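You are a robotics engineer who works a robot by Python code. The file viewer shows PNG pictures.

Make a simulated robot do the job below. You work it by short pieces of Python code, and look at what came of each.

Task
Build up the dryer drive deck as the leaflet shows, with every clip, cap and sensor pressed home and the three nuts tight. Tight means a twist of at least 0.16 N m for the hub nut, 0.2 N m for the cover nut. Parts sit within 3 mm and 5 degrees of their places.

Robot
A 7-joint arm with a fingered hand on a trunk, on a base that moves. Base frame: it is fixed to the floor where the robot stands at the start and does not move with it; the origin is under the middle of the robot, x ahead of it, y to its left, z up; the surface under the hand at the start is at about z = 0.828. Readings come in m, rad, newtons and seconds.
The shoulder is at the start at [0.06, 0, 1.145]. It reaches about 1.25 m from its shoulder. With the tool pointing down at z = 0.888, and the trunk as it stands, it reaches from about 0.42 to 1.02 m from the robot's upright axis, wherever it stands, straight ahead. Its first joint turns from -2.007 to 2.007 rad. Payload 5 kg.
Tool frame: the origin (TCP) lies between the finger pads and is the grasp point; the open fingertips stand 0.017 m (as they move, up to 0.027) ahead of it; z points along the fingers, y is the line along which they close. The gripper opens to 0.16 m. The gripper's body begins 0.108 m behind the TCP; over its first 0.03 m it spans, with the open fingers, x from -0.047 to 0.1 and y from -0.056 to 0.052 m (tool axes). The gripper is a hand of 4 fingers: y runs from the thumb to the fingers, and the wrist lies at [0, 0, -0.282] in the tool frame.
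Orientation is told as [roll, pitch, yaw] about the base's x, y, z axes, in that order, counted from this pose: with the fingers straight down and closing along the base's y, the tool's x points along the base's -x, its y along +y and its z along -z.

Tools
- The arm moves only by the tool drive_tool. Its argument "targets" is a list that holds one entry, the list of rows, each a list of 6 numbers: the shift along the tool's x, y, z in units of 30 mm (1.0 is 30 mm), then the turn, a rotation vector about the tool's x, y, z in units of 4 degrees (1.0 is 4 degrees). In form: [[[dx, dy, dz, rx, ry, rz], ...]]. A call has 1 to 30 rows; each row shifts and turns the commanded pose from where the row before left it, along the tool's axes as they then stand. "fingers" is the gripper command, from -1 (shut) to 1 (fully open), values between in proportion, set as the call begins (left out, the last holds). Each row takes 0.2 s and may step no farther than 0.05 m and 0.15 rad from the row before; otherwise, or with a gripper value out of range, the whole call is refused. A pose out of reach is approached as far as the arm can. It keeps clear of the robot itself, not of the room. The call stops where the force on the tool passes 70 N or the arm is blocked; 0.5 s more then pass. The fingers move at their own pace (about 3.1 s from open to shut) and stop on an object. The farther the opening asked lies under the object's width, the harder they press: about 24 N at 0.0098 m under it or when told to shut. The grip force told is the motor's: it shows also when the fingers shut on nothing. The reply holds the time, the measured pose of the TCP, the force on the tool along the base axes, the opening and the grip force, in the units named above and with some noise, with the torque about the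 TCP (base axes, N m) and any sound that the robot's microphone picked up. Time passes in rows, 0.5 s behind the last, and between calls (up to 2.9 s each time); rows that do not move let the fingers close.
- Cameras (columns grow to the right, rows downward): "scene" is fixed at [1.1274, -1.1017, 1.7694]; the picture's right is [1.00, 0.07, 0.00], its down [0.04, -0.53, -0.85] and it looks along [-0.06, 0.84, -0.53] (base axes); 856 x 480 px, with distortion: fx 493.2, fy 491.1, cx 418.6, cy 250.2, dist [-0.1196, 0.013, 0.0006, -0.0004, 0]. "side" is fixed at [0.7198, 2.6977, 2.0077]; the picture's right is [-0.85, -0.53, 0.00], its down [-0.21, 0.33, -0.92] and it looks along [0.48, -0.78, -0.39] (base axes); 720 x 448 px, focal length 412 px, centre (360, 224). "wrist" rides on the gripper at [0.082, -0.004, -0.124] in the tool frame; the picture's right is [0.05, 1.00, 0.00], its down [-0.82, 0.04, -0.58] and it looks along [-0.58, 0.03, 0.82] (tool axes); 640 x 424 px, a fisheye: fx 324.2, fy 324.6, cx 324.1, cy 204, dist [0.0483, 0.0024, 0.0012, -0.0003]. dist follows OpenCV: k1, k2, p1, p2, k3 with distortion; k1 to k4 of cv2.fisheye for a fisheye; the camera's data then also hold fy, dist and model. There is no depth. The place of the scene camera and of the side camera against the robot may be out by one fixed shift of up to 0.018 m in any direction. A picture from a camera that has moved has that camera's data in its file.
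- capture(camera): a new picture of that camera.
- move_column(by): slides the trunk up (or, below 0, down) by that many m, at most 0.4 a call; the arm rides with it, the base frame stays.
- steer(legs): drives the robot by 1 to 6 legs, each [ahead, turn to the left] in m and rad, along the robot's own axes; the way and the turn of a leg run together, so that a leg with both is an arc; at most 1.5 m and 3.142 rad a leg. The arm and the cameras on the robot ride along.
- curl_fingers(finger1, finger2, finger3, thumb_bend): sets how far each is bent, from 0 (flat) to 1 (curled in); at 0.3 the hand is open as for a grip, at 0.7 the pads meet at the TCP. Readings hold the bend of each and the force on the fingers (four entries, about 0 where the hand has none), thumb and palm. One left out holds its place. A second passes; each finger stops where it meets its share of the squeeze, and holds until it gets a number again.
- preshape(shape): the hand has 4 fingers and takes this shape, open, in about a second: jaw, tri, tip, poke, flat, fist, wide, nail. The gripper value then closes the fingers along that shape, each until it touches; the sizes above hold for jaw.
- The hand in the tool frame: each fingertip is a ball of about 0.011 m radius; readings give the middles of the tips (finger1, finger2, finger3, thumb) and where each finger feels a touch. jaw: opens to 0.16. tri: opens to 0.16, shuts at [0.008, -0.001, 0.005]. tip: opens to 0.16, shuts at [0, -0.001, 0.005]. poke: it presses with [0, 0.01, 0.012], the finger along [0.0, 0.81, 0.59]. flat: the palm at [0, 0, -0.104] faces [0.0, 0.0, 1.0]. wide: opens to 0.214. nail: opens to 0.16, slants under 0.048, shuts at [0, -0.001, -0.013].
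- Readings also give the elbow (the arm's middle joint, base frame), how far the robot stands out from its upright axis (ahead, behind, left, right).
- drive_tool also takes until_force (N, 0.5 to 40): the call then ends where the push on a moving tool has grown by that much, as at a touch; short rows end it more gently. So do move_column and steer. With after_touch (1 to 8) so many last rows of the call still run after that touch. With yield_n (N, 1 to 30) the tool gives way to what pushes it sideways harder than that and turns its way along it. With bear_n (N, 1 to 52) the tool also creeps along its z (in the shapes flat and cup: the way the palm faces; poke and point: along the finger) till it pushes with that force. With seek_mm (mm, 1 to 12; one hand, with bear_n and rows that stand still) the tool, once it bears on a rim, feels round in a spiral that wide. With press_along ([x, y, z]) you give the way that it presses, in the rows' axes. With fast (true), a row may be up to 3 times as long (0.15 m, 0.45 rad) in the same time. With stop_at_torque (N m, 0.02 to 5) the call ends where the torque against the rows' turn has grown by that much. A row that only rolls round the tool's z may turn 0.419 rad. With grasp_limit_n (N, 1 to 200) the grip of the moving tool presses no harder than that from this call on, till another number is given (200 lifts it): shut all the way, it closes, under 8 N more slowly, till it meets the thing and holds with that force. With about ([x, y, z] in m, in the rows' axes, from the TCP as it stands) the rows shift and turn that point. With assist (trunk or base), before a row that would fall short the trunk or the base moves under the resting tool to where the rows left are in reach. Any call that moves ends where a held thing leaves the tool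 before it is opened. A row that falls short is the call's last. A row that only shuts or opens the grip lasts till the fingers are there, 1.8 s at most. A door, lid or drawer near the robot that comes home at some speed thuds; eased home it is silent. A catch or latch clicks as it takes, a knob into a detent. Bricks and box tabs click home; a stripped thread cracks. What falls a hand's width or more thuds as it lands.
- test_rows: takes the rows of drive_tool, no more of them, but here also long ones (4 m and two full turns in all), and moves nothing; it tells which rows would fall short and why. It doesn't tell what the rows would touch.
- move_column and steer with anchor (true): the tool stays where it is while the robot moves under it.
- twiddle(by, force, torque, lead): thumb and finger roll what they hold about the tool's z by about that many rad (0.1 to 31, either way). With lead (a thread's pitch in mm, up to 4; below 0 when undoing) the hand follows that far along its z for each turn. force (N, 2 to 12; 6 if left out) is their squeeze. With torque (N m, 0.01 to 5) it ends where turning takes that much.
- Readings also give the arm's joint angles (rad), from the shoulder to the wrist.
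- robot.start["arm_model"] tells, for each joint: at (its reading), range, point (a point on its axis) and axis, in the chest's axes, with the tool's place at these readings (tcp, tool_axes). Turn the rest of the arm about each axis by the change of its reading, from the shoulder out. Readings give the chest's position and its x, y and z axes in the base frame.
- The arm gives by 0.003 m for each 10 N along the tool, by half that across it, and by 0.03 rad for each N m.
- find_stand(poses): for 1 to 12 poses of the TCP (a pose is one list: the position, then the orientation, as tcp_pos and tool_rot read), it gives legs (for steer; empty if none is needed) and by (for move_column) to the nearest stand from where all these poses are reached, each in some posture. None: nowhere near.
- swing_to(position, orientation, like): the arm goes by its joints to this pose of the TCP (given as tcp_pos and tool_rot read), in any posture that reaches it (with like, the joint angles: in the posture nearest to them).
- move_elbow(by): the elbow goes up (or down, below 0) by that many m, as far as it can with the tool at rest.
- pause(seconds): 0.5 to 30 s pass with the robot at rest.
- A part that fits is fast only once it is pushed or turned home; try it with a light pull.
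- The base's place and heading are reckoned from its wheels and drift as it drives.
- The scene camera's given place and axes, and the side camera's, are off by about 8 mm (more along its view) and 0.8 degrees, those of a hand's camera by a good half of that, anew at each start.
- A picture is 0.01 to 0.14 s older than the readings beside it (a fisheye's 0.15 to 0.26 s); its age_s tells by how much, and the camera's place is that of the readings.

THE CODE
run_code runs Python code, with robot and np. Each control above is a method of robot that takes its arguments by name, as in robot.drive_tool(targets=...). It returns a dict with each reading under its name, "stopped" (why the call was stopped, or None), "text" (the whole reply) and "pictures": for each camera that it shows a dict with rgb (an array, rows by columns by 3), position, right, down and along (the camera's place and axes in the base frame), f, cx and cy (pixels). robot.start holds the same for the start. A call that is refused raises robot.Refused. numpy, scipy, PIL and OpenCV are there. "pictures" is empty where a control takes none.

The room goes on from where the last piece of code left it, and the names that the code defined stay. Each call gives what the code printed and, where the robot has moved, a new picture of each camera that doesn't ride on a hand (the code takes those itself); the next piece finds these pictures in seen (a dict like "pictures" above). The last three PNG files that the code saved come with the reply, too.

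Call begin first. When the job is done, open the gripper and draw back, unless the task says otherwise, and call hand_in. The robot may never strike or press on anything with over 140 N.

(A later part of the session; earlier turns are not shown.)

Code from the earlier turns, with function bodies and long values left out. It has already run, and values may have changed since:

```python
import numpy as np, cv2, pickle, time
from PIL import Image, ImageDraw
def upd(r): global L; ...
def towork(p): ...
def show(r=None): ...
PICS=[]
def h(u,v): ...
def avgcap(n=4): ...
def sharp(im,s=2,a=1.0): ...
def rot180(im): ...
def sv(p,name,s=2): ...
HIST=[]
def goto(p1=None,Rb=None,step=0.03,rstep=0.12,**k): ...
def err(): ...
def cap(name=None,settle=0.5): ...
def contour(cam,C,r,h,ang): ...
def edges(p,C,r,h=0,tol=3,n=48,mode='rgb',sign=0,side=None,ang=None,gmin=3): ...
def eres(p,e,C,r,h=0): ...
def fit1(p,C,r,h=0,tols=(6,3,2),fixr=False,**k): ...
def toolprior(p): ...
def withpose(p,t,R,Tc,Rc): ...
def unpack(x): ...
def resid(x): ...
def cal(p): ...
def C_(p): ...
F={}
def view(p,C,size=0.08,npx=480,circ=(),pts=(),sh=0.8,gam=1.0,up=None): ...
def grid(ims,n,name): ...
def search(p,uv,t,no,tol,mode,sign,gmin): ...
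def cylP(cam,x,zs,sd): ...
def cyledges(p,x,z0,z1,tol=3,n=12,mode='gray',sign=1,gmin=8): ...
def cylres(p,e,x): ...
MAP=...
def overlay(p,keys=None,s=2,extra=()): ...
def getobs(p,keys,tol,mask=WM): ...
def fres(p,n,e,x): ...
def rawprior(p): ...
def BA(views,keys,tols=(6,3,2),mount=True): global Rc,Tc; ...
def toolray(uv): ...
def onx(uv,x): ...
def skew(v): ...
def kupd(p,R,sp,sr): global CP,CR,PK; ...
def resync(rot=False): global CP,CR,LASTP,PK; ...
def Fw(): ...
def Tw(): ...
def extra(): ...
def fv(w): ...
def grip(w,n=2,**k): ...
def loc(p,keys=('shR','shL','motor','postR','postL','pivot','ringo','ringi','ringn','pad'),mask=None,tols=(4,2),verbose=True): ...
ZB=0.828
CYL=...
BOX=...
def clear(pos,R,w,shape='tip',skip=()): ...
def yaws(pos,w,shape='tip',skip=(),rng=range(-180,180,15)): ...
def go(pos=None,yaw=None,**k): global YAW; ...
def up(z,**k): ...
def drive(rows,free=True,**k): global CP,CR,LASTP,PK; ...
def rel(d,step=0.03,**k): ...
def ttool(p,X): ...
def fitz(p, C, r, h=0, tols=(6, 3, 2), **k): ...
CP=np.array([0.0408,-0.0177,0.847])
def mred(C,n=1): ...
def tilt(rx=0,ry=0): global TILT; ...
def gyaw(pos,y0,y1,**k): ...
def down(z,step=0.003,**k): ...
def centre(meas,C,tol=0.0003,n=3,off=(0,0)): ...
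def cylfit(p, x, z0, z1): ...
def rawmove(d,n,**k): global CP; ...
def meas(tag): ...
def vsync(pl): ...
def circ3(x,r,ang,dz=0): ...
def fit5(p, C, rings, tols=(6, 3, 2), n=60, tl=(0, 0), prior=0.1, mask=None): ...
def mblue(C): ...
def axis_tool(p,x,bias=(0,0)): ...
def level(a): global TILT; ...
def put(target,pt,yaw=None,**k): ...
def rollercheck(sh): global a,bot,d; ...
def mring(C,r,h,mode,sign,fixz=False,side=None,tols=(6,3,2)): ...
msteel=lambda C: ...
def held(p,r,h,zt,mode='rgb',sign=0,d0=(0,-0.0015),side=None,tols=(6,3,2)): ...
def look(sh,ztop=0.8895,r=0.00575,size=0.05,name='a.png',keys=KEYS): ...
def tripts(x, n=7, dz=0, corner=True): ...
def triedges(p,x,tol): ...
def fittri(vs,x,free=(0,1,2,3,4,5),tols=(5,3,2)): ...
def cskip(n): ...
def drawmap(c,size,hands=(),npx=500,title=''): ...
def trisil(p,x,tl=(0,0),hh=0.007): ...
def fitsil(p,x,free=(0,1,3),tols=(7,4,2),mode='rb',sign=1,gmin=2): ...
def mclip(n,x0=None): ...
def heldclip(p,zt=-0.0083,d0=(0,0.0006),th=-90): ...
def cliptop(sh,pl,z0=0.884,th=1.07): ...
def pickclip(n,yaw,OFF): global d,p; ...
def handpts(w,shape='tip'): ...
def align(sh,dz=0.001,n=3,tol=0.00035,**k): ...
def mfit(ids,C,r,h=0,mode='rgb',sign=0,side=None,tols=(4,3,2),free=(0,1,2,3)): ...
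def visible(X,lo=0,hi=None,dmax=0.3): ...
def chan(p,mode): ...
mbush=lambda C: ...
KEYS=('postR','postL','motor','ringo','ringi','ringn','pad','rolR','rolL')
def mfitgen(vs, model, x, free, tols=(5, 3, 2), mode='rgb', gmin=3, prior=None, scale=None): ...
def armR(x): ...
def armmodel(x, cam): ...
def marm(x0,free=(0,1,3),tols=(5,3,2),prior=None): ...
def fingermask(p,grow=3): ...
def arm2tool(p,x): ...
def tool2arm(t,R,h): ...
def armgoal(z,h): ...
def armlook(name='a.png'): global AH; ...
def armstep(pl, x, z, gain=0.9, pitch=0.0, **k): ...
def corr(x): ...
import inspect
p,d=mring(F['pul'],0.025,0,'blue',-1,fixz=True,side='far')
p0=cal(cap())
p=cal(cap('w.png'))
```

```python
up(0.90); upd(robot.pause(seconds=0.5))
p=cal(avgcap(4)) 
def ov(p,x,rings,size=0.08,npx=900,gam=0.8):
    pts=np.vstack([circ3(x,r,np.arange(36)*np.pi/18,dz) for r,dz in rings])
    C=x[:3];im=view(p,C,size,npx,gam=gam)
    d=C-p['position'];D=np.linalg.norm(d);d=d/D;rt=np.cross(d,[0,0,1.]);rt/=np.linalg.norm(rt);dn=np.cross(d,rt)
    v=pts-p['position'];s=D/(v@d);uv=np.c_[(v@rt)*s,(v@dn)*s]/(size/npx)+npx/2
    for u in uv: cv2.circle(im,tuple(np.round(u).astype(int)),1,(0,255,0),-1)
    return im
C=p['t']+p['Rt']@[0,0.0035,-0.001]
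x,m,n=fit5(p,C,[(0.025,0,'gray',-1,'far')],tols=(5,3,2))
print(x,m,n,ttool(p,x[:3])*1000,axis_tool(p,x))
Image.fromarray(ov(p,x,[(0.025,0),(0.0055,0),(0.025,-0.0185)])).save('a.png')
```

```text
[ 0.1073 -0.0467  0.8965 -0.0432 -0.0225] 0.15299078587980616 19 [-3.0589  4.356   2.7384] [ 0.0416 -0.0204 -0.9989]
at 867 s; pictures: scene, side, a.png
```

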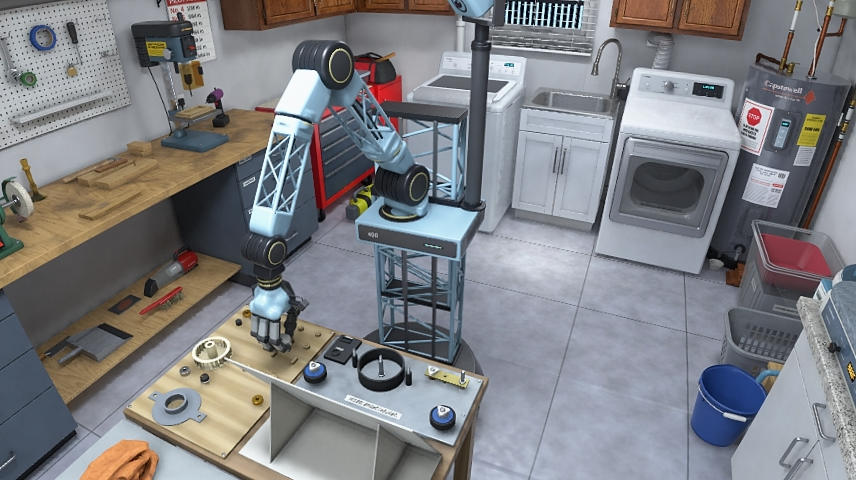

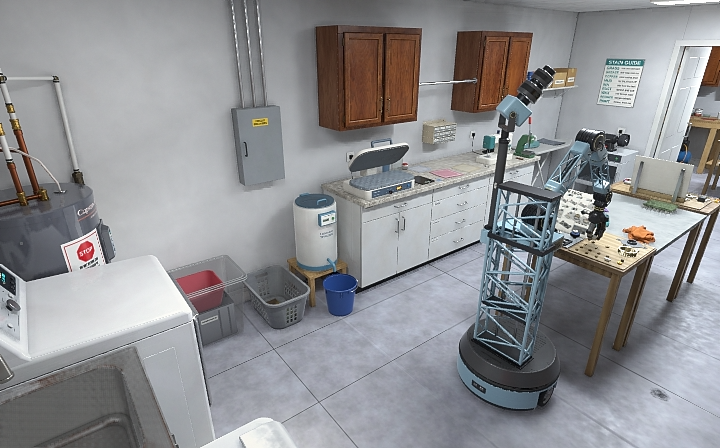

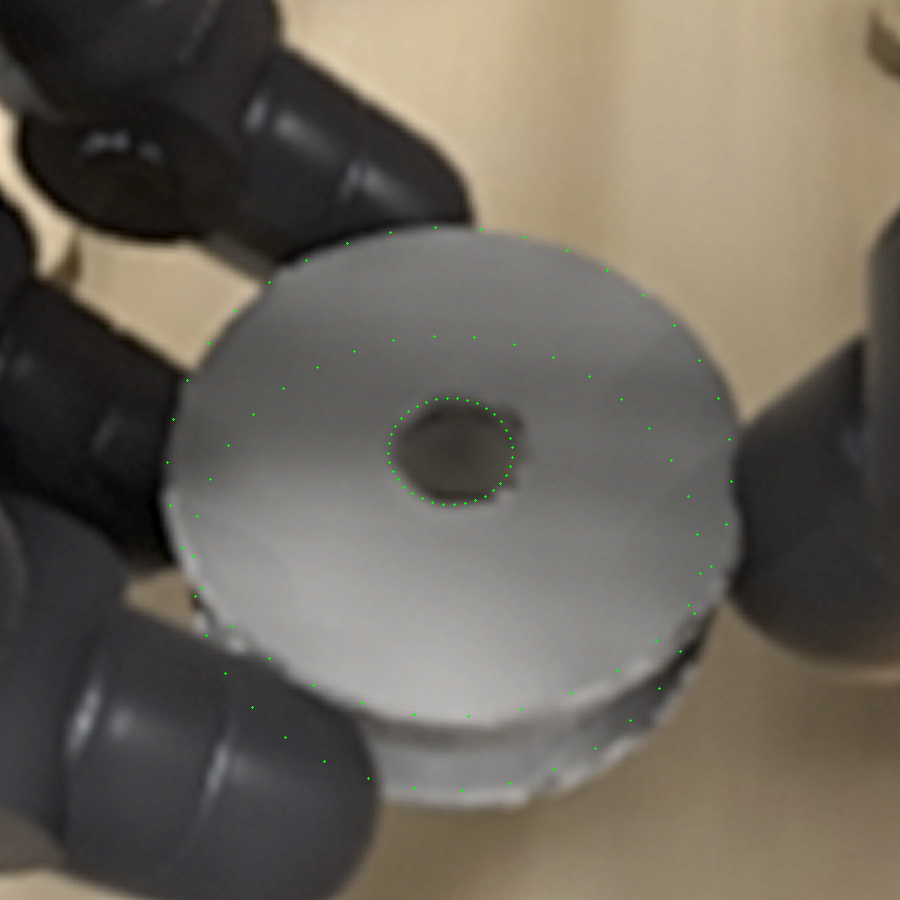

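```python
pp=p
for q in PICS[-7:]: print(q['id'],q['tcp'],q['tips'][1])
ref=cal(PICS[-4])
ims=[]
for q,C in((ref,np.r_[0.1021,-0.0452,0.8476]),(pp,pp['t']+pp['Rt']@[-0.001,0.0035,0.0])):
    for hb in (-0.019,):
        x,m,n=fit5(q,C,[(0.025,0,'rgb',0,'far'),(0.025,hb,'rgb',0,'near2')],tols=(5,3,2))
        print(x,round(m,2),n,(ttool(q,x[:3])*1000).round(2),axis_tool(q,x))
    ims.append(ov(q,x,[(0.025,0),(0.0055,0),(0.025,hb)],npx=700))
grid(ims,2,'a.png')
```

```text
255 [ 0.102  -0.0455  0.8907] [0.0002 0.053  0.0056]
256 [ 0.1019 -0.0456  0.8907] [0.0002 0.053  0.0056]
257 [ 0.1037 -0.0449  0.8685] [0.0007 0.0479 0.0063]
258 [ 0.102  -0.0453  0.8495] [0.0007 0.0479 0.0063]
259 [ 0.1026 -0.0451  0.8501] [0.0003 0.0343 0.0067]
260 [ 0.1026 -0.0452  0.8639] [0.0007 0.0333 0.0061]
261 [ 0.1033 -0.0433  0.8987] [0.0007 0.0333 0.0061]
[ 0.102  -0.0463  0.8472  0.0356 -0.0073] 0.15 55 [-1.4   0.    2.05] [-0.0375 -0.0022 -0.9993]
[ 0.1062 -0.0446  0.8999 -0.0044 -0.0318] 0.16 46 [-0.96  3.23 -0.67] [ 0.0028 -0.0296 -0.9996]
at 867 s; pictures: a.png
```

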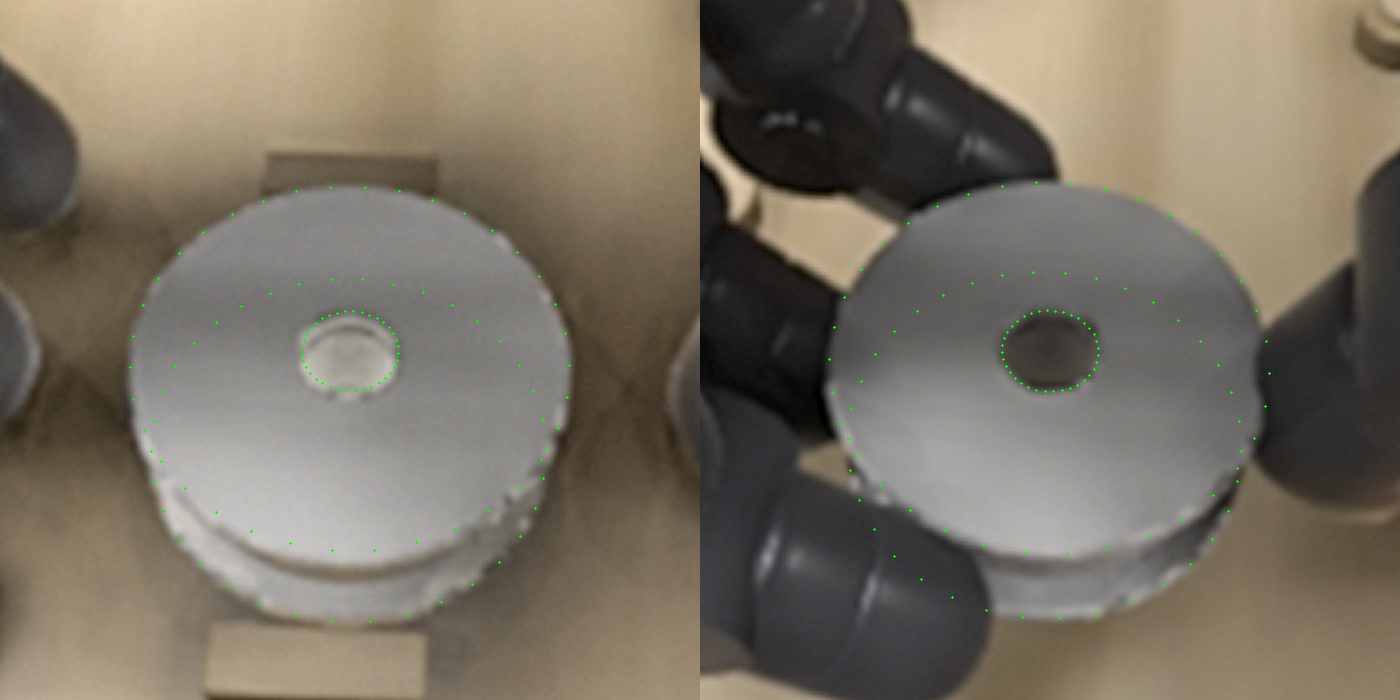

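```python
CYL.pop('pul',None); MAP.pop('pul',None)
KEYS=tuple(k for k in KEYS if k not in('pul','pad')); print(KEYS)
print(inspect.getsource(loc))
HD=np.array([0,0.0035,0.0172])
up(0.945)
go([0.05,0.15,0.95]); 
put([F['stud'][0],F['stud'][1]-0.042,0.925],HD); 
put([F['stud'][0],F['stud'][1]-0.042,0.897],HD); show(); extra()
p=cal(cap('w.png'))
pl=loc(p,keys=('motor','postL','postR','ringo','ringi','ringn','rolL'))
Image.fromarray(view(pl,[*F['stud'][:2],0.87],0.07,800,gam=0.7,circ=[[*F['stud'],0.0048],[*F['stud'][:2],0.853,0.0048],[*F['stud'][:2],0.849,0.009]])).save('a.png')
```

```text
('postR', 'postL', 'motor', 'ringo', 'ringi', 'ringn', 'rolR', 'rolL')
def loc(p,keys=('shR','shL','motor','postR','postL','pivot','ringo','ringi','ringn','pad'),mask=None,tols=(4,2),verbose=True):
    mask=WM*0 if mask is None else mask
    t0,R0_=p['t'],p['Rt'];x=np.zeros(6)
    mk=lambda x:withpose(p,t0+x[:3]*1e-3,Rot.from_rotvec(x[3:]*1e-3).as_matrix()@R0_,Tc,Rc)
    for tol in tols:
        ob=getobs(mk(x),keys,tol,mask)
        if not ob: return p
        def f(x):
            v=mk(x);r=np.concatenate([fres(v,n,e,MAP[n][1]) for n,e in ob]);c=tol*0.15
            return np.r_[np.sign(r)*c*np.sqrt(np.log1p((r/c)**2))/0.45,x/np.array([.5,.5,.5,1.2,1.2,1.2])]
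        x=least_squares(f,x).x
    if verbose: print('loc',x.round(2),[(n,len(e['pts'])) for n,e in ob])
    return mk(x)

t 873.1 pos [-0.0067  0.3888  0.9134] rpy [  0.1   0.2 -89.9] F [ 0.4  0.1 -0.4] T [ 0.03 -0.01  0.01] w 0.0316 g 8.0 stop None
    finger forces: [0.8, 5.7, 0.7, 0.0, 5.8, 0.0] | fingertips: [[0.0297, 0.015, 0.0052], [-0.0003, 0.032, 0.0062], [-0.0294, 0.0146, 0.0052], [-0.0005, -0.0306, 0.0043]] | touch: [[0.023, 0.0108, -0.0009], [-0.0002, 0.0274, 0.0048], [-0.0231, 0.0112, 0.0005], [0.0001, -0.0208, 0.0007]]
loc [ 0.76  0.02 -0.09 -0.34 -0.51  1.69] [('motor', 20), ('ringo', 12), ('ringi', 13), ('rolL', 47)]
at 874 s; pictures: scene, side, w.png, a.png
```

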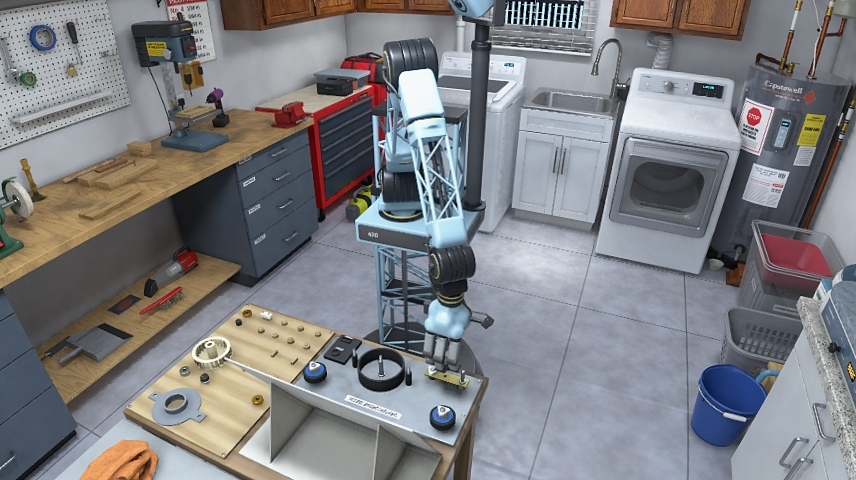

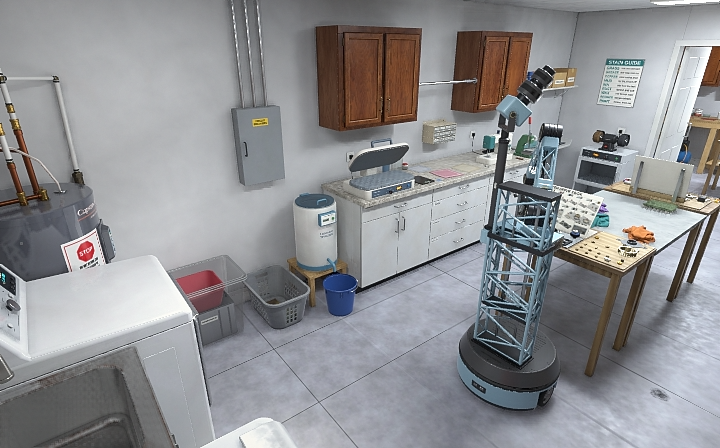

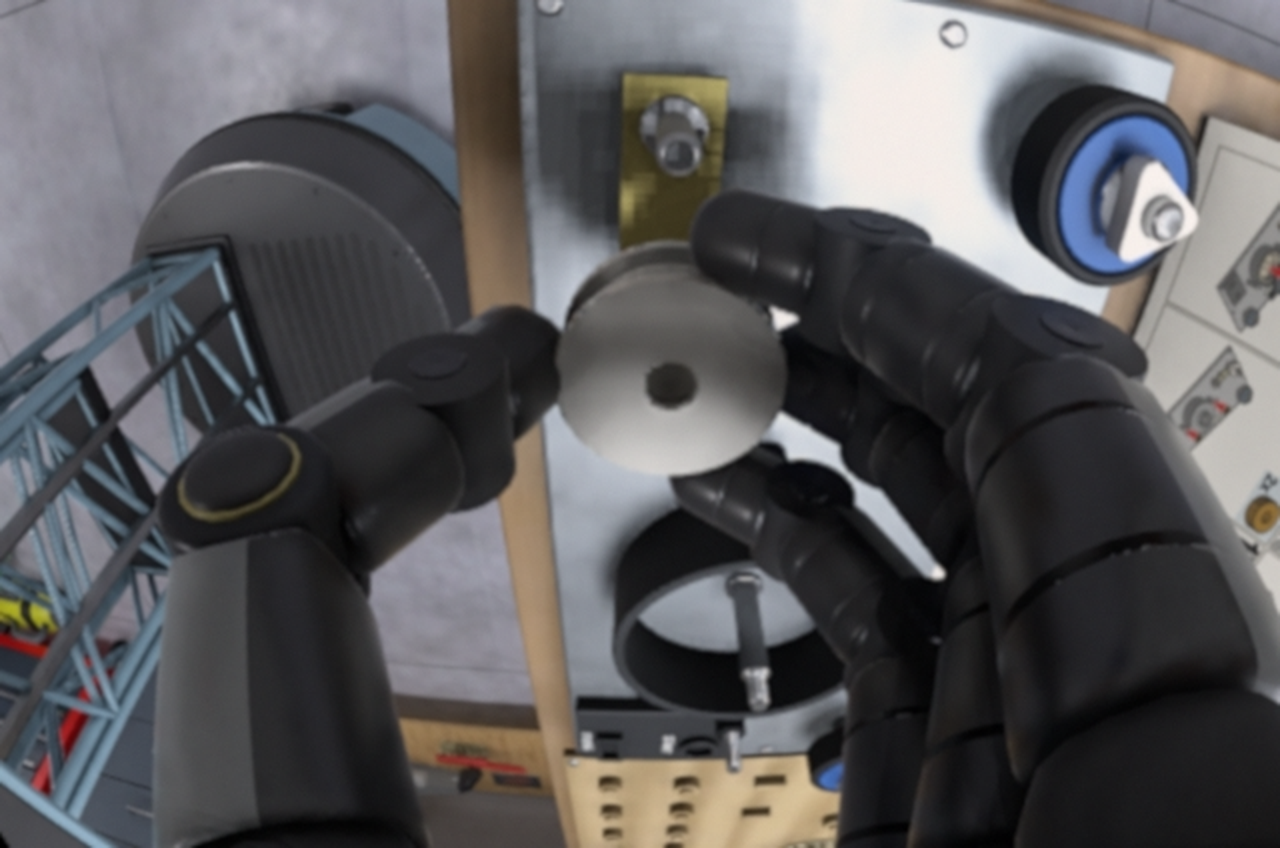

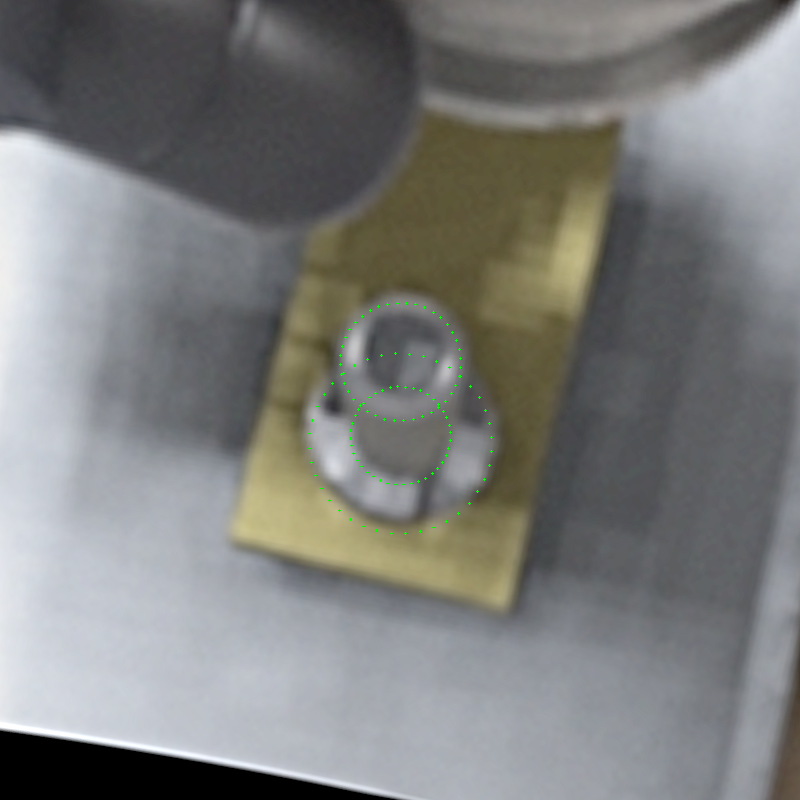

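```python
e=fit1(pl,np.r_[F['stud'][:2],0.884],0.005,0,mode='sat',sign=1,side='far',tols=(3,2,2));print(e['x'],len(e['res']),np.median(abs(e['res'])))
e2=fit1(pl,np.r_[F['stud'][:2],0.851],0.009,0.002,mode='sat',sign=1,tols=(3,2,2));print(e2['x'],len(e2['res']),np.median(abs(e2['res'])))
print('pl-CP',(pl['t']-CP)*1000)
Image.fromarray(view(pl,[*F['stud'][:2],0.87],0.04,800,gam=0.7,circ=[[*e['x'][:2],0.884,e['x'][2]],[*e2['x'][:2],0.851,e2['x'][2]]])).save('a.png')
x,m,n=fit5(p,p['t']+p['Rt']@[0,0.003,-0.002],[(0.025,0,'rgb',0,'far'),(0.025,-0.019,'rgb',0,'near2')],tols=(4,3,2))
print(x,round(m,2),n,(ttool(p,x[:3])*1000).round(2),axis_tool(p,x))
d=held(p,0.0055,0,-0.002,mode='gray',sign=1,d0=(0,0.003),tols=(4,2))
```

```text
[-0.0022  0.4301  0.0056] 27 0.20132510465841222
[-0.002   0.429   0.0096] 39 0.4757850428694438
pl-CP [ 0.7915  0.0813 -0.1323]
[-0.0037  0.3889  0.9156 -0.0267 -0.0566] 0.17 51 [ 0.13  2.4  -1.73] [ 0.0288 -0.0543 -0.9981]
held r 5.57 [-0.48  3.04 -2.  ] 0.28 48
at 874 s; pictures: a.png
```

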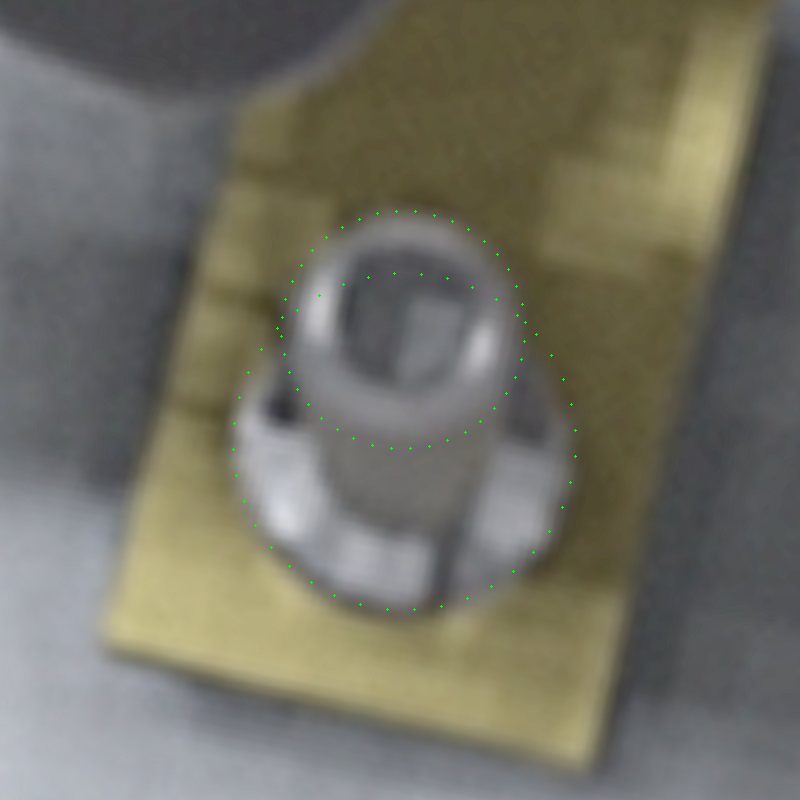

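```python
F['stud']=np.array([-0.0022,0.4297,0.8855])
a=np.array([0.015,-0.045,-1]);level(a/np.linalg.norm(a))
HD=np.array([-0.0006,0.0037,0.0172])
put([F['stud'][0]-0.0007,F['stud'][1],0.893],HD); show()
KS=('motor','postL','ringo','ringi','ringn','rolL')
_=align('stud',ztop=0.8855,r=0.005,size=0.08,keys=KS)
```

```text
t 874.4 pos [-0.0068  0.4302  0.9101] rpy [ -2.3   0.9 -89.9] F [-0.5 -0.3 -1.4] T [ 0.   -0.01  0.02] w 0.0316 g 7.9 stop None
loc [-0.3   0.91 -0.7  -0.25  0.47  1.44] [('motor', 18), ('ringo', 14), ('ringi', 16), ('ringn', 8), ('rolL', 25)]
part-post [-1.57  1.28  7.19] in tool [-2.    5.56 24.3 ] tool-CP [-0.56  1.19 -0.23]
loc [ 0.12  0.28  0.29 -0.74 -0.36  0.73] [('motor', 18), ('ringo', 14), ('ringi', 16), ('ringn', 9), ('rolL', 26)]
part-post [0.31 0.02 6.85] in tool [-0.73  3.67 24.06] tool-CP [0.09 0.64 0.35]
at 876 s; pictures: scene, side, a.png
```

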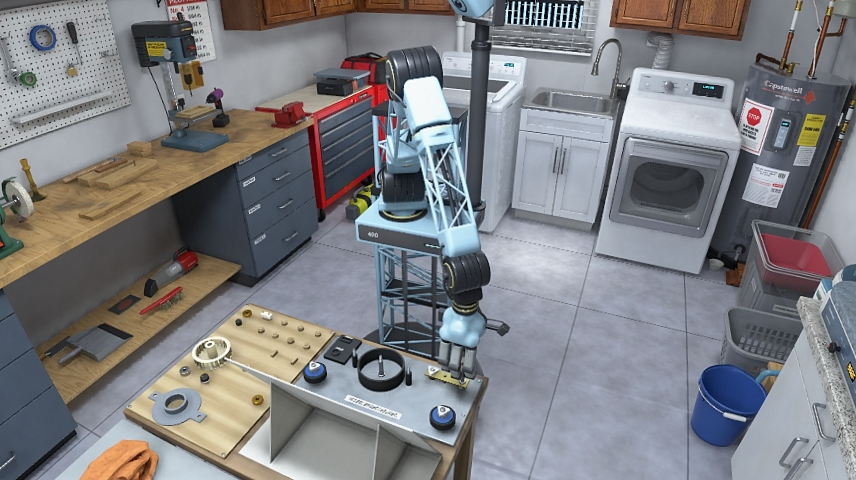

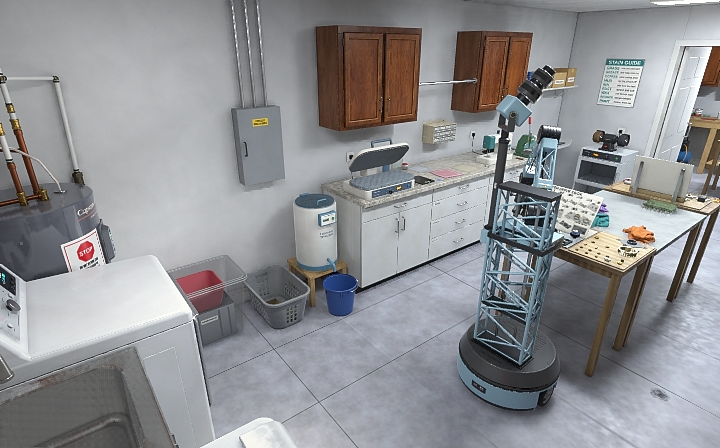

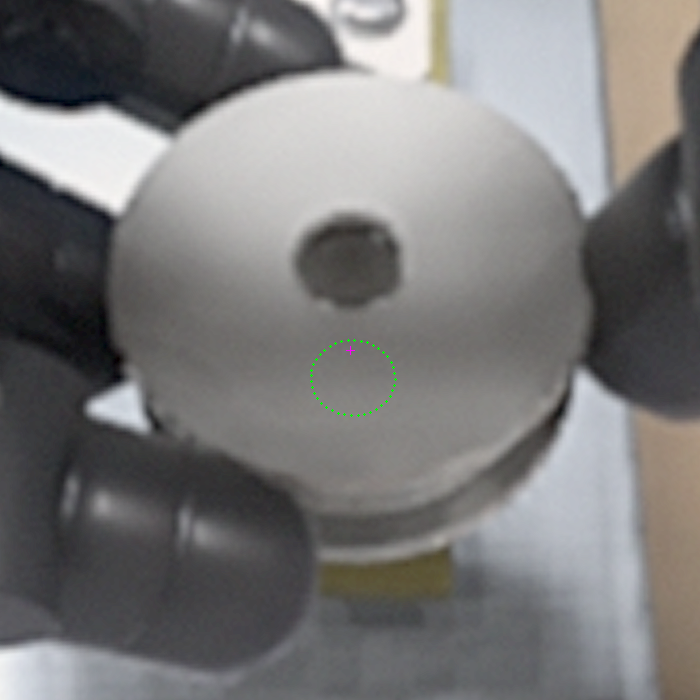

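```python
for i in range(11):
    r=rel([0,0,-0.004],step=0.001 if i<4 else 0.002,until_force=3,free=False); show()
    if r['stopped'] or Fw()[2]>3 or CP[2]<0.8685: break
extra()
print('bottom z',CP[2]-0.0172)
_=look('stud',ztop=0.8855,r=0.005,size=0.08,keys=KS)
```

```text
t 877.3 pos [-0.006   0.4294  0.9078] rpy [ -2.3   1.  -90. ] F [-0.5 -0.2  0.3] T [-0.01 -0.04 -0.01] w 0.0319 g 8.1 stop None
t 878.7 pos [-0.006   0.4296  0.9037] rpy [ -2.3   1.  -90. ] F [-0.5  0.7 -0.4] T [0.   0.02 0.01] w 0.0319 g 8.2 stop None
t 880.0 pos [-0.0067  0.43    0.8991] rpy [ -2.8   0.7 -90. ] F [ 0.1  0.4 -0.9] T [-0.02  0.    0.01] w 0.0313 g 7.7 stop None
t 881.4 pos [-0.0055  0.4311  0.8951] rpy [ -2.8   0.7 -89.9] F [ 0.1 -0.1 -1.4] T [ 0.01 -0.04  0.  ] w 0.0313 g 8.0 stop None
t 882.4 pos [-0.0057  0.4311  0.8903] rpy [ -2.9   0.8 -90. ] F [ 0.1  0.3 -0.2] T [0.04 0.05 0.03] w 0.0304 g 7.8 stop None
t 883.5 pos [-0.0052  0.4303  0.8878] rpy [ -2.8   0.8 -90. ] F [ 0.1 -0.6  0.5] T [ 0.   -0.01 -0.05] w 0.03 g 8.0 stop None
t 884.4 pos [-0.0047  0.4316  0.882 ] rpy [ -2.8   0.8 -90. ] F [-0.1 -0.1  0.4] T [ 0.01 -0.04  0.02] w 0.03 g 8.0 stop None
t 885.5 pos [-0.0051  0.43    0.8783] rpy [ -2.8   0.8 -90. ] F [-0.5  0.1  0.2] T [ 0.03 -0.01 -0.05] w 0.03 g 7.6 stop None
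t 886.5 pos [-0.005   0.4311  0.8754] rpy [ -2.8   0.8 -90. ] F [-1.2 -0.3  0.3] T [-0.   -0.02  0.  ] w 0.03 g 8.7 stop None
t 887.4 pos [-0.0055  0.4312  0.8703] rpy [ -2.8   0.8 -90. ] F [-0.2  0.3  0.7] T [ 0.01 -0.03  0.  ] w 0.0294 g 8.0 stop None
STOP stopped in row 3: the force on the tool changed by as much as was asked; the commanded pose now lies on the row's line, as far along as the tool got
t 888.5 pos [-0.0044  0.4305  0.8713] rpy [ -2.8   0.8 -90. ] F [-0.3 -0.6  1.5] T [-0.01 -0.   -0.02] w 0.0295 g 8.0 stop stopped in row 3: the force on the tool changed by as much as was asked; the commanded pose now lies on the row's line, as far along as the tool got
    finger forces: [0.0, 6.4, 0.1, 0.0, 5.3, 0.0] | fingertips: [[0.0295, 0.0138, 0.0056], [0.0001, 0.0303, 0.0059], [-0.0305, 0.0137, 0.0064], [-0.0005, -0.0306, 0.0043]] | touch: [-, [0.0003, 0.0244, 0.0054], -, [0.0003, -0.0215, 0.0007]] | stopped in row 3: the force on the tool changed by as much as was asked; the commanded pose now lies on the row's line, as far along as the tool got
bottom z 0.8541
loc [ 0.26  1.13 -0.97 -1.7   1.    2.02] [('motor', 10), ('postL', 10), ('ringo', 14), ('ringi', 13), ('rolL', 24)]
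part-post [  0.42   1.   -32.81] in tool [ -1.2    1.75 -15.56] tool-CP [ 0.3   1.69 -1.25]
at 889 s; pictures: scene, side, a.png
```

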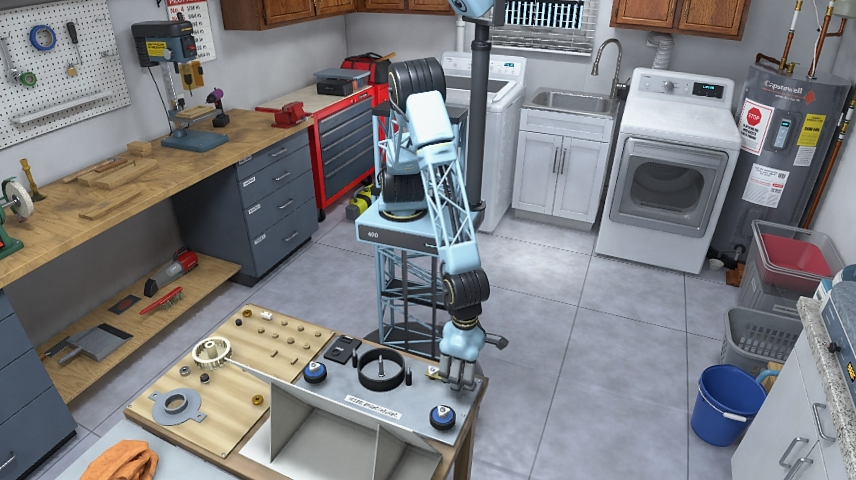

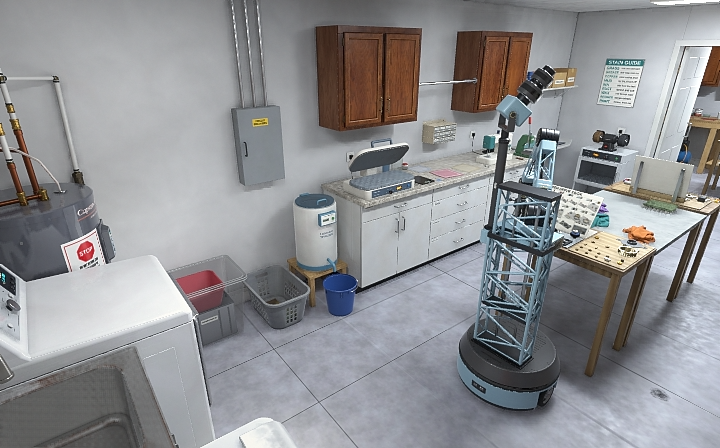

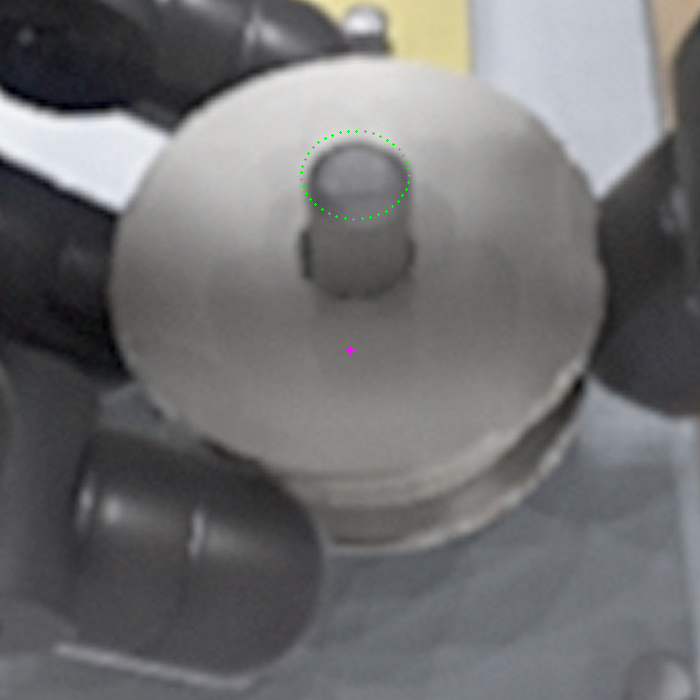

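```python
grip(0.076,n=5,grasp_limit_n=200,free=False); show(); extra()
rel([0,0,0.03],step=0.006); tilt(); go([CP[0],CP[1],0.905]); show()
p=cal(cap())
pl=loc(p,keys=KS)
x,m,n=fit5(pl,np.r_[F['stud'][:2],0.872],[(0.025,0,'rgb',0,'far'),(0.025,-0.019,'rgb',0,'near2')],tols=(4,3,2)); print(x,m,n)
im1=ov(pl,x,[(0.025,0),(0.0055,0),(0.025,-0.019)],npx=600)
CYL['pul']=(F['stud'][0],F['stud'][1],0.025,0.873)
up(0.945)
upd(robot.preshape(shape='nail')); grip(0.036,n=3)
go([0.03,0.1,0.945])
yaws([0.0477,-0.2622,0.827],0.034,'nail',skip=('cap',),rng=range(-330,105,15))
go([0.0477,-0.2622,0.93],yaw=-90); 
go([0.0477,-0.2622,0.89]); show()
p=cal(avgcap()); sv(p,'w.png')
im2=view(p,F['cap'],0.05,600,gam=0.5)
grid([im1,im2],2,'a.png')
```

```text
t 891.4 pos [-0.0044  0.4306  0.8709] rpy [ -2.8   0.8 -90. ] F [ 0.8 -0.2  0.5] T [0.02 0.02 0.01] w 0.0768 g 0.0 stop None
    finger forces: [0.1, 0.0, 0.0, 0.0, 0.0, 0.1] | fingertips: [[0.03, 0.0478, 0.007], [-0.0001, 0.0495, 0.0065], [-0.03, 0.0481, 0.0056], [0.0004, -0.0516, 0.004]]
t 893.8 pos [-0.0046  0.4303  0.9045] rpy [  0.   -0.2 -90.1] F [ 0.6 -0.1  0. ] T [ 0.06 -0.01  0.  ] w 0.0766 g 0.0 stop None
loc [-0.17  0.43 -0.1  -1.47  0.25  1.16] [('motor', 16), ('postL', 12), ('ringo', 18), ('ringi', 16), ('ringn', 8), ('rolL', 16)]
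[-0.0041  0.4312  0.8732 -0.0156 -0.0126] 0.1451860982523477 52
-330:-5(fuse) -315:-2(peg3) -300:-11(fuse) -285:-5(nutB) -270:-8(nutB) -255:-8(nutB) -240:-6(nutB) -225:3(nutB) -210:10 -195:14 -180:8 -165:11 -150:12 -135:2(fuse) -120:1(nutB) -105:-12(wheel) -90:-12(wheel) -75:-12(wheel) -60:-12(wheel) -45:-12(wheel) -30:9 -15:-10(peg8) 0:7(peg8) 15:-12(peg8) 30:-5(fuse) 45:-2(peg3) 60:-11(fuse) 75:-5(nutB) 90:-8(nutB)
t 906.4 pos [ 0.0488 -0.2612  0.891 ] rpy [  0.1  -0.2 -89.9] F [-0.1 -0.1  0.9] T [-0.01  0.01  0.  ] w 0.0355 g 0.1 stop None
at 907 s; pictures: scene, side, w.png, a.png
```

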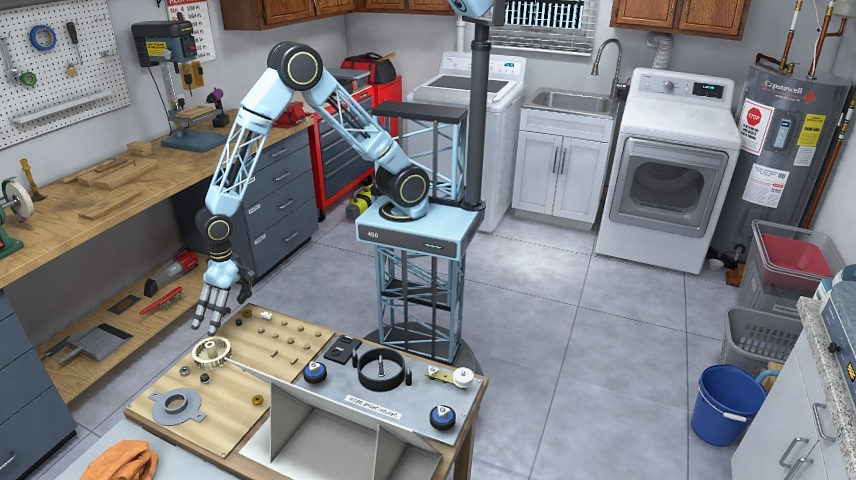

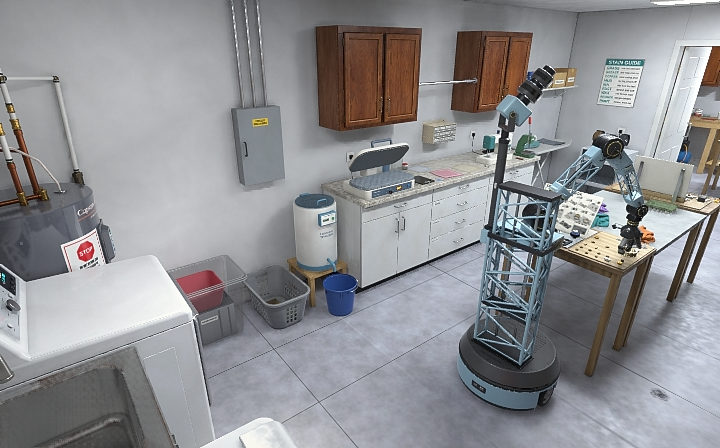

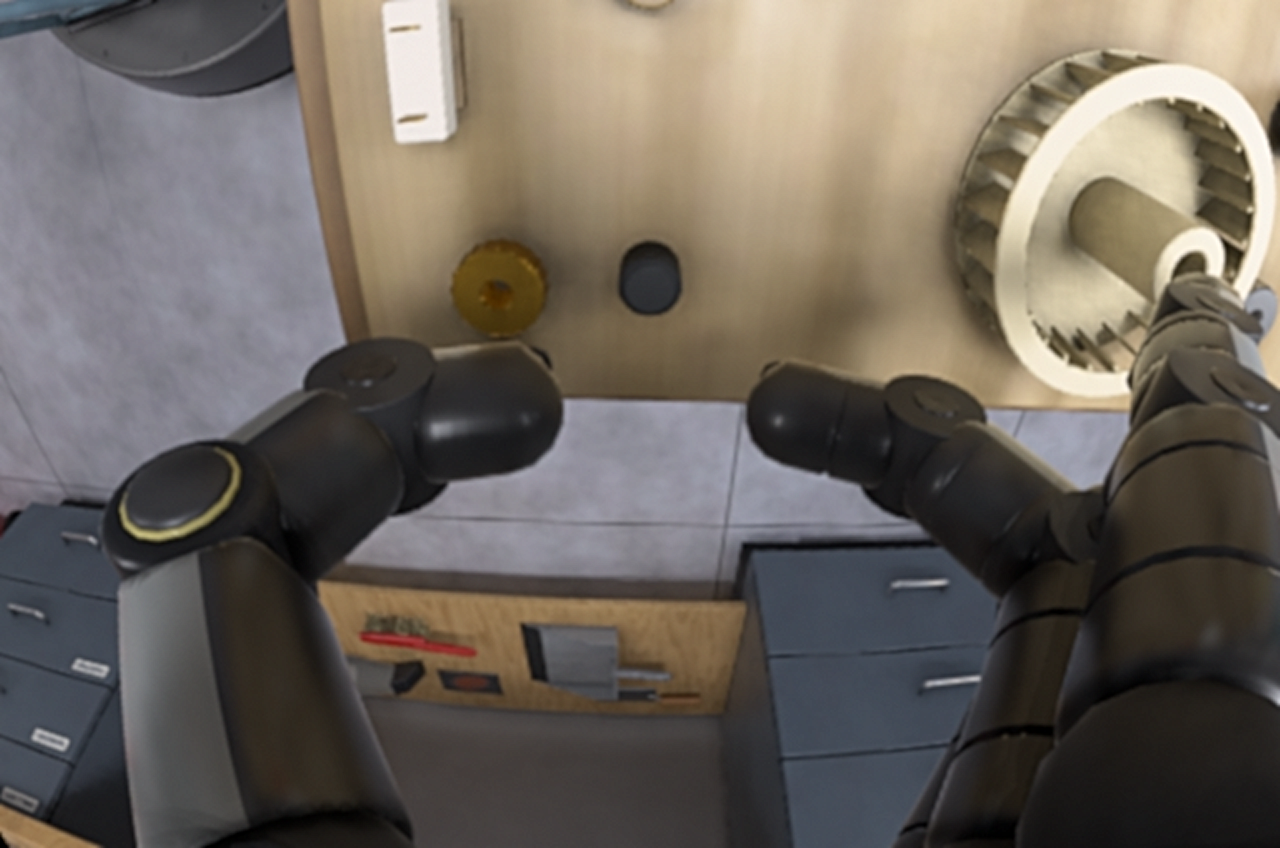

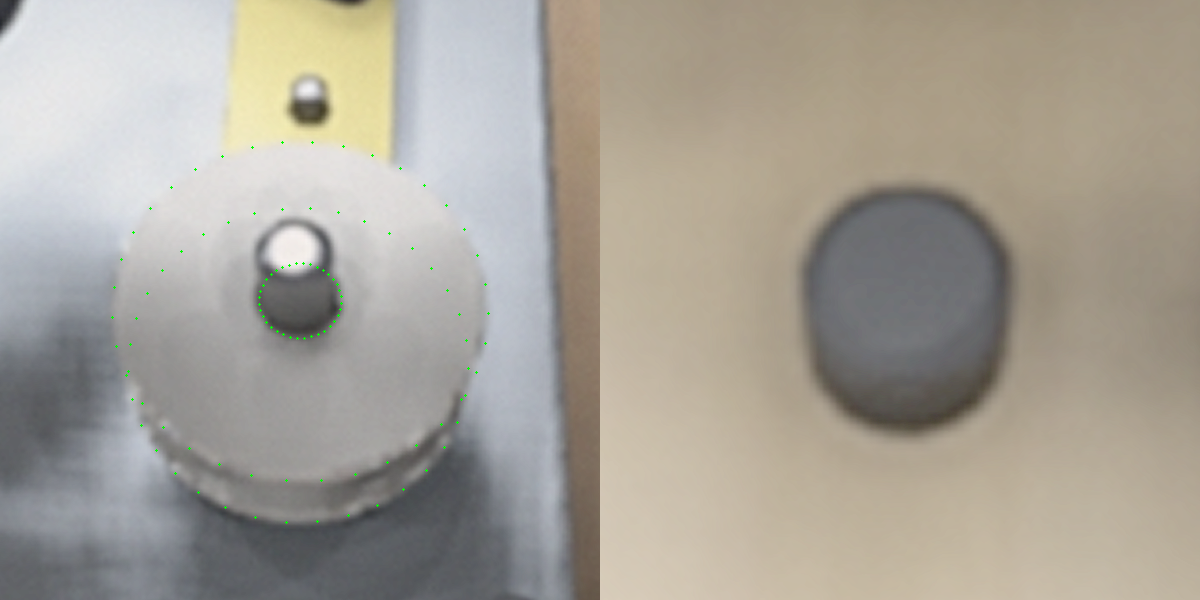

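```python
i1=p['id']
up(0.91); go([0.0477,-0.2622,0.91],yaw=-160); go([0.0477,-0.2622,0.86]); show()
p=cal(avgcap()); i2=p['id']
for hh in (0.011,0.012,0.013,0.014):
    print(hh,mfit([i1,i2],[0.0477,-0.2622,ZB+hh],0.0087,h=hh,mode='gray',sign=1,free=(0,1,3)))
Image.fromarray(view(p,F['cap'],0.05,700,gam=0.5)).save('a.png')
```

```text
t 910.5 pos [ 0.0488 -0.2618  0.8588] rpy [  -0.2    0.1 -160. ] F [ 0.1 -1.   0.4] T [-0.    0.03  0.02] w 0.0355 g 0.2 stop None
[  46.98 -263.81  839.      9.11] 0.39 88
0.011 [ 0.047  -0.2638  0.839   0.0091]
[  47.03 -263.56  840.      8.94] 0.27 88
0.012 [ 0.047  -0.2636  0.84    0.0089]
[  47.13 -263.35  841.      8.8 ] 0.3 87
0.013 [ 0.0471 -0.2634  0.841   0.0088]
[  47.17 -263.46  842.      8.71] 0.33 88
0.014 [ 0.0472 -0.2635  0.842   0.0087]
at 911 s; pictures: scene, side, a.png
```

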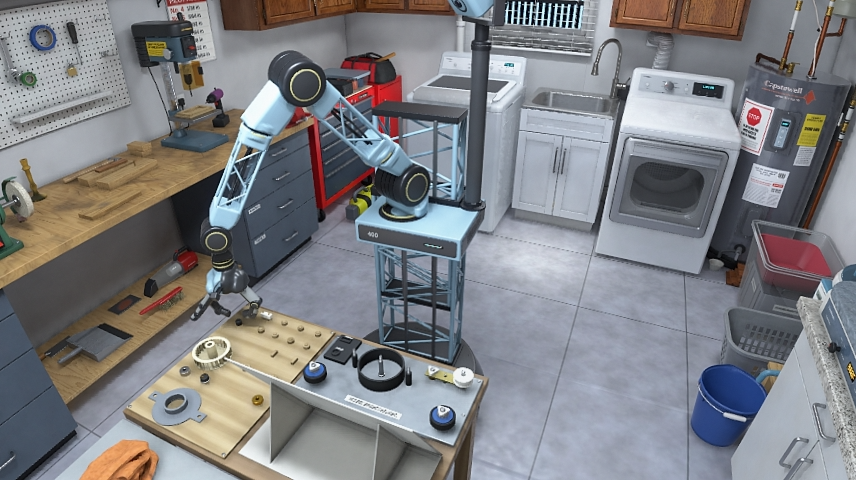

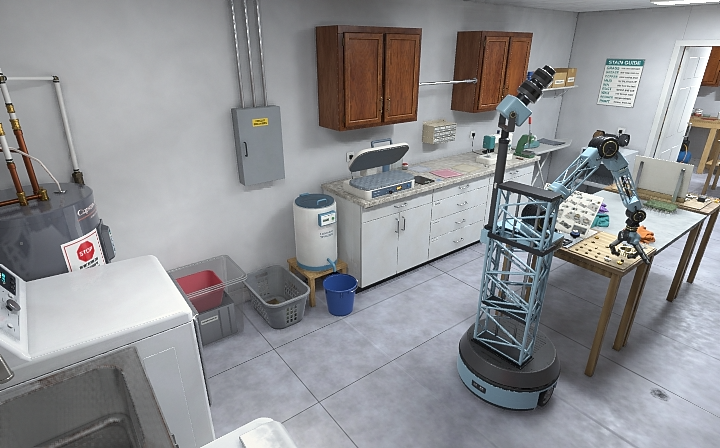

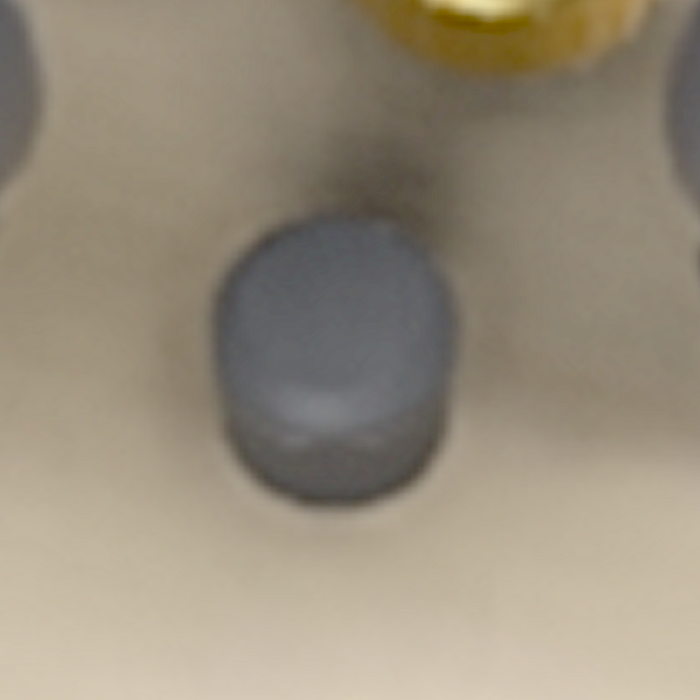

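```python
for q in PICS:
    if np.linalg.norm(q['tcp'][:2]-F['bush'][:2])<0.02 and q['tcp'][2]<0.88: print(q['id'],q['tcp'].round(4),q['tips'][1],q['tips'][3])
for h in HIST:
    if np.linalg.norm(h[1][:2]-F['bush'][:2])<0.02 and h[1][2]<0.86: print(round(h[0],1),h[1].round(4),h[5],h[6])
print(ZB)
```

```text
199 [ 0.2604 -0.051   0.8648] [-0.0005  0.0269  0.0054] [ 0.     -0.029   0.0041]
200 [ 0.2603 -0.0509  0.8649] [-0.0005  0.0269  0.0054] [ 0.     -0.029   0.0041]
201 [ 0.2578 -0.0497  0.865 ] [-0.0005  0.0269  0.0054] [ 0.     -0.029   0.0041]
202 [ 0.2572 -0.0492  0.8513] [-0.0005  0.0269  0.0054] [ 0.     -0.029   0.0041]
203 [ 0.2591 -0.0504  0.8502] [-0.0005  0.0269  0.0054] [ 0.     -0.029   0.0041]
204 [ 0.2588 -0.0509  0.8504] [-0.0005  0.0269  0.0054] [ 0.     -0.029   0.0041]
205 [ 0.2584 -0.0495  0.8451] [-0.0005  0.0269  0.0054] [ 0.0003 -0.0285  0.0038]
206 [ 0.258  -0.05    0.8451] [0.     0.0189 0.0072] [ 0.0003 -0.0204  0.0039]
207 [ 0.2589 -0.0496  0.8531] [0.     0.0189 0.0072] [ 0.0003 -0.0204  0.0039]
675.0 [ 0.2586 -0.0494  0.851 ] None {'until_force': 2}
676.0 [ 0.2601 -0.0506  0.851 ] None {}
677.0 [ 0.2597 -0.0502  0.8508] None {}
678.1 [ 0.2601 -0.0496  0.8508] None {}
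679.9 [ 0.2599 -0.0496  0.842 ] stopped in row 7: the force on the tool changed by as much as was asked; the commanded pose now lies on the row's line, as far along as the tool got {'until_force': 2.5}
683.0 [ 0.2599 -0.0496  0.845 ] None {'fingers': -1, 'grasp_limit_n': 3}
684.9 [ 0.2599 -0.0496  0.853 ] None {}
0.828
at 911 s; pictures: none, as the robot has not moved
```

```python
F['cap']=np.array([0.0471,-0.2635,0.8405])
mcap=lambda C:mring(F['cap'],0.0088,0.0125,'gray',1,fixz=True,tols=(5,3,2))
grip(0.032,n=2)
OFF=(0.0003,-0.0009)
p,d=centre(mcap,None,tol=0.0005,off=OFF,n=2)
r=down(0.8325,0.003,until_force=2.5); show()
p,d=centre(mcap,None,tol=0.0004,off=OFF,n=4)
down(0.822,0.001,until_force=3);show();extra()
p,d=mcap(None);extra();sv(p,'a.png')
```

```text
r 9.01 in tool [-2.55  0.81 18.15] world [ 0.0466 -0.2636  0.8405] 0.11 40
r 9.05 in tool [ 0.02 -0.61 18.66] world [ 0.046  -0.2634  0.8405] 0.15 39
t 915.5 pos [ 0.0465 -0.2645  0.8322] rpy [  -0.2    0.1 -160. ] F [-0.3  0.8  0.2] T [0.03 0.03 0.  ] w 0.0318 g 0.0 stop None
r 9.02 in tool [ 0.6  -0.51 -7.98] world [ 0.0468 -0.2639  0.8405] 0.12 40
r 9.02 in tool [ 0.42 -1.6  -7.9 ] world [ 0.0467 -0.2633  0.8405] 0.15 41
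r 8.97 in tool [ 0.55 -0.68 -8.17] world [ 0.0467 -0.2629  0.8405] 0.15 42
STOP stopped in row 8: the force on the tool changed by as much as was asked; the commanded pose now lies on the row's line, as far along as the tool got
t 920.2 pos [ 0.0469 -0.2633  0.8274] rpy [  -0.2    0.1 -160. ] F [-0.9 -0.4  0.7] T [ 0.   -0.01 -0.01] w 0.0323 g 0.1 stop stopped in row 8: the force on the tool changed by as much as was asked; the commanded pose now lies on the row's line, as far along as the tool got
    finger forces: [0.0, 0.5, 0.1, 0.0, 0.6, 0.0] | fingertips: [[0.0301, 0.1249, -0.0149], [0.0005, 0.0262, -0.0116], [-0.0301, 0.123, -0.0118], [-0.0005, -0.0291, -0.014]] | touch: [-, [-0.0016, 0.0201, -0.0009], -, [0.0, -0.0297, -0.0008]] | stopped in row 8: the force on the tool changed by as much as was asked; the commanded pose now lies on the row's line, as far along as the tool got
r 9.06 in tool [  0.8   -1.08 -13.45] world [ 0.0472 -0.2626  0.8405] 0.14 39
    finger forces: [0.0, 0.7, 0.1, 0.0, 0.3, 0.0] | fingertips: [[0.0301, 0.1249, -0.0149], [0.0005, 0.0262, -0.0116], [-0.0301, 0.123, -0.0118], [-0.0005, -0.0291, -0.014]] | touch: [-, [-0.0017, 0.0195, -0.0009], -, [0.0001, -0.0289, -0.0015]]
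at 921 s; pictures: scene, side, a.png
```

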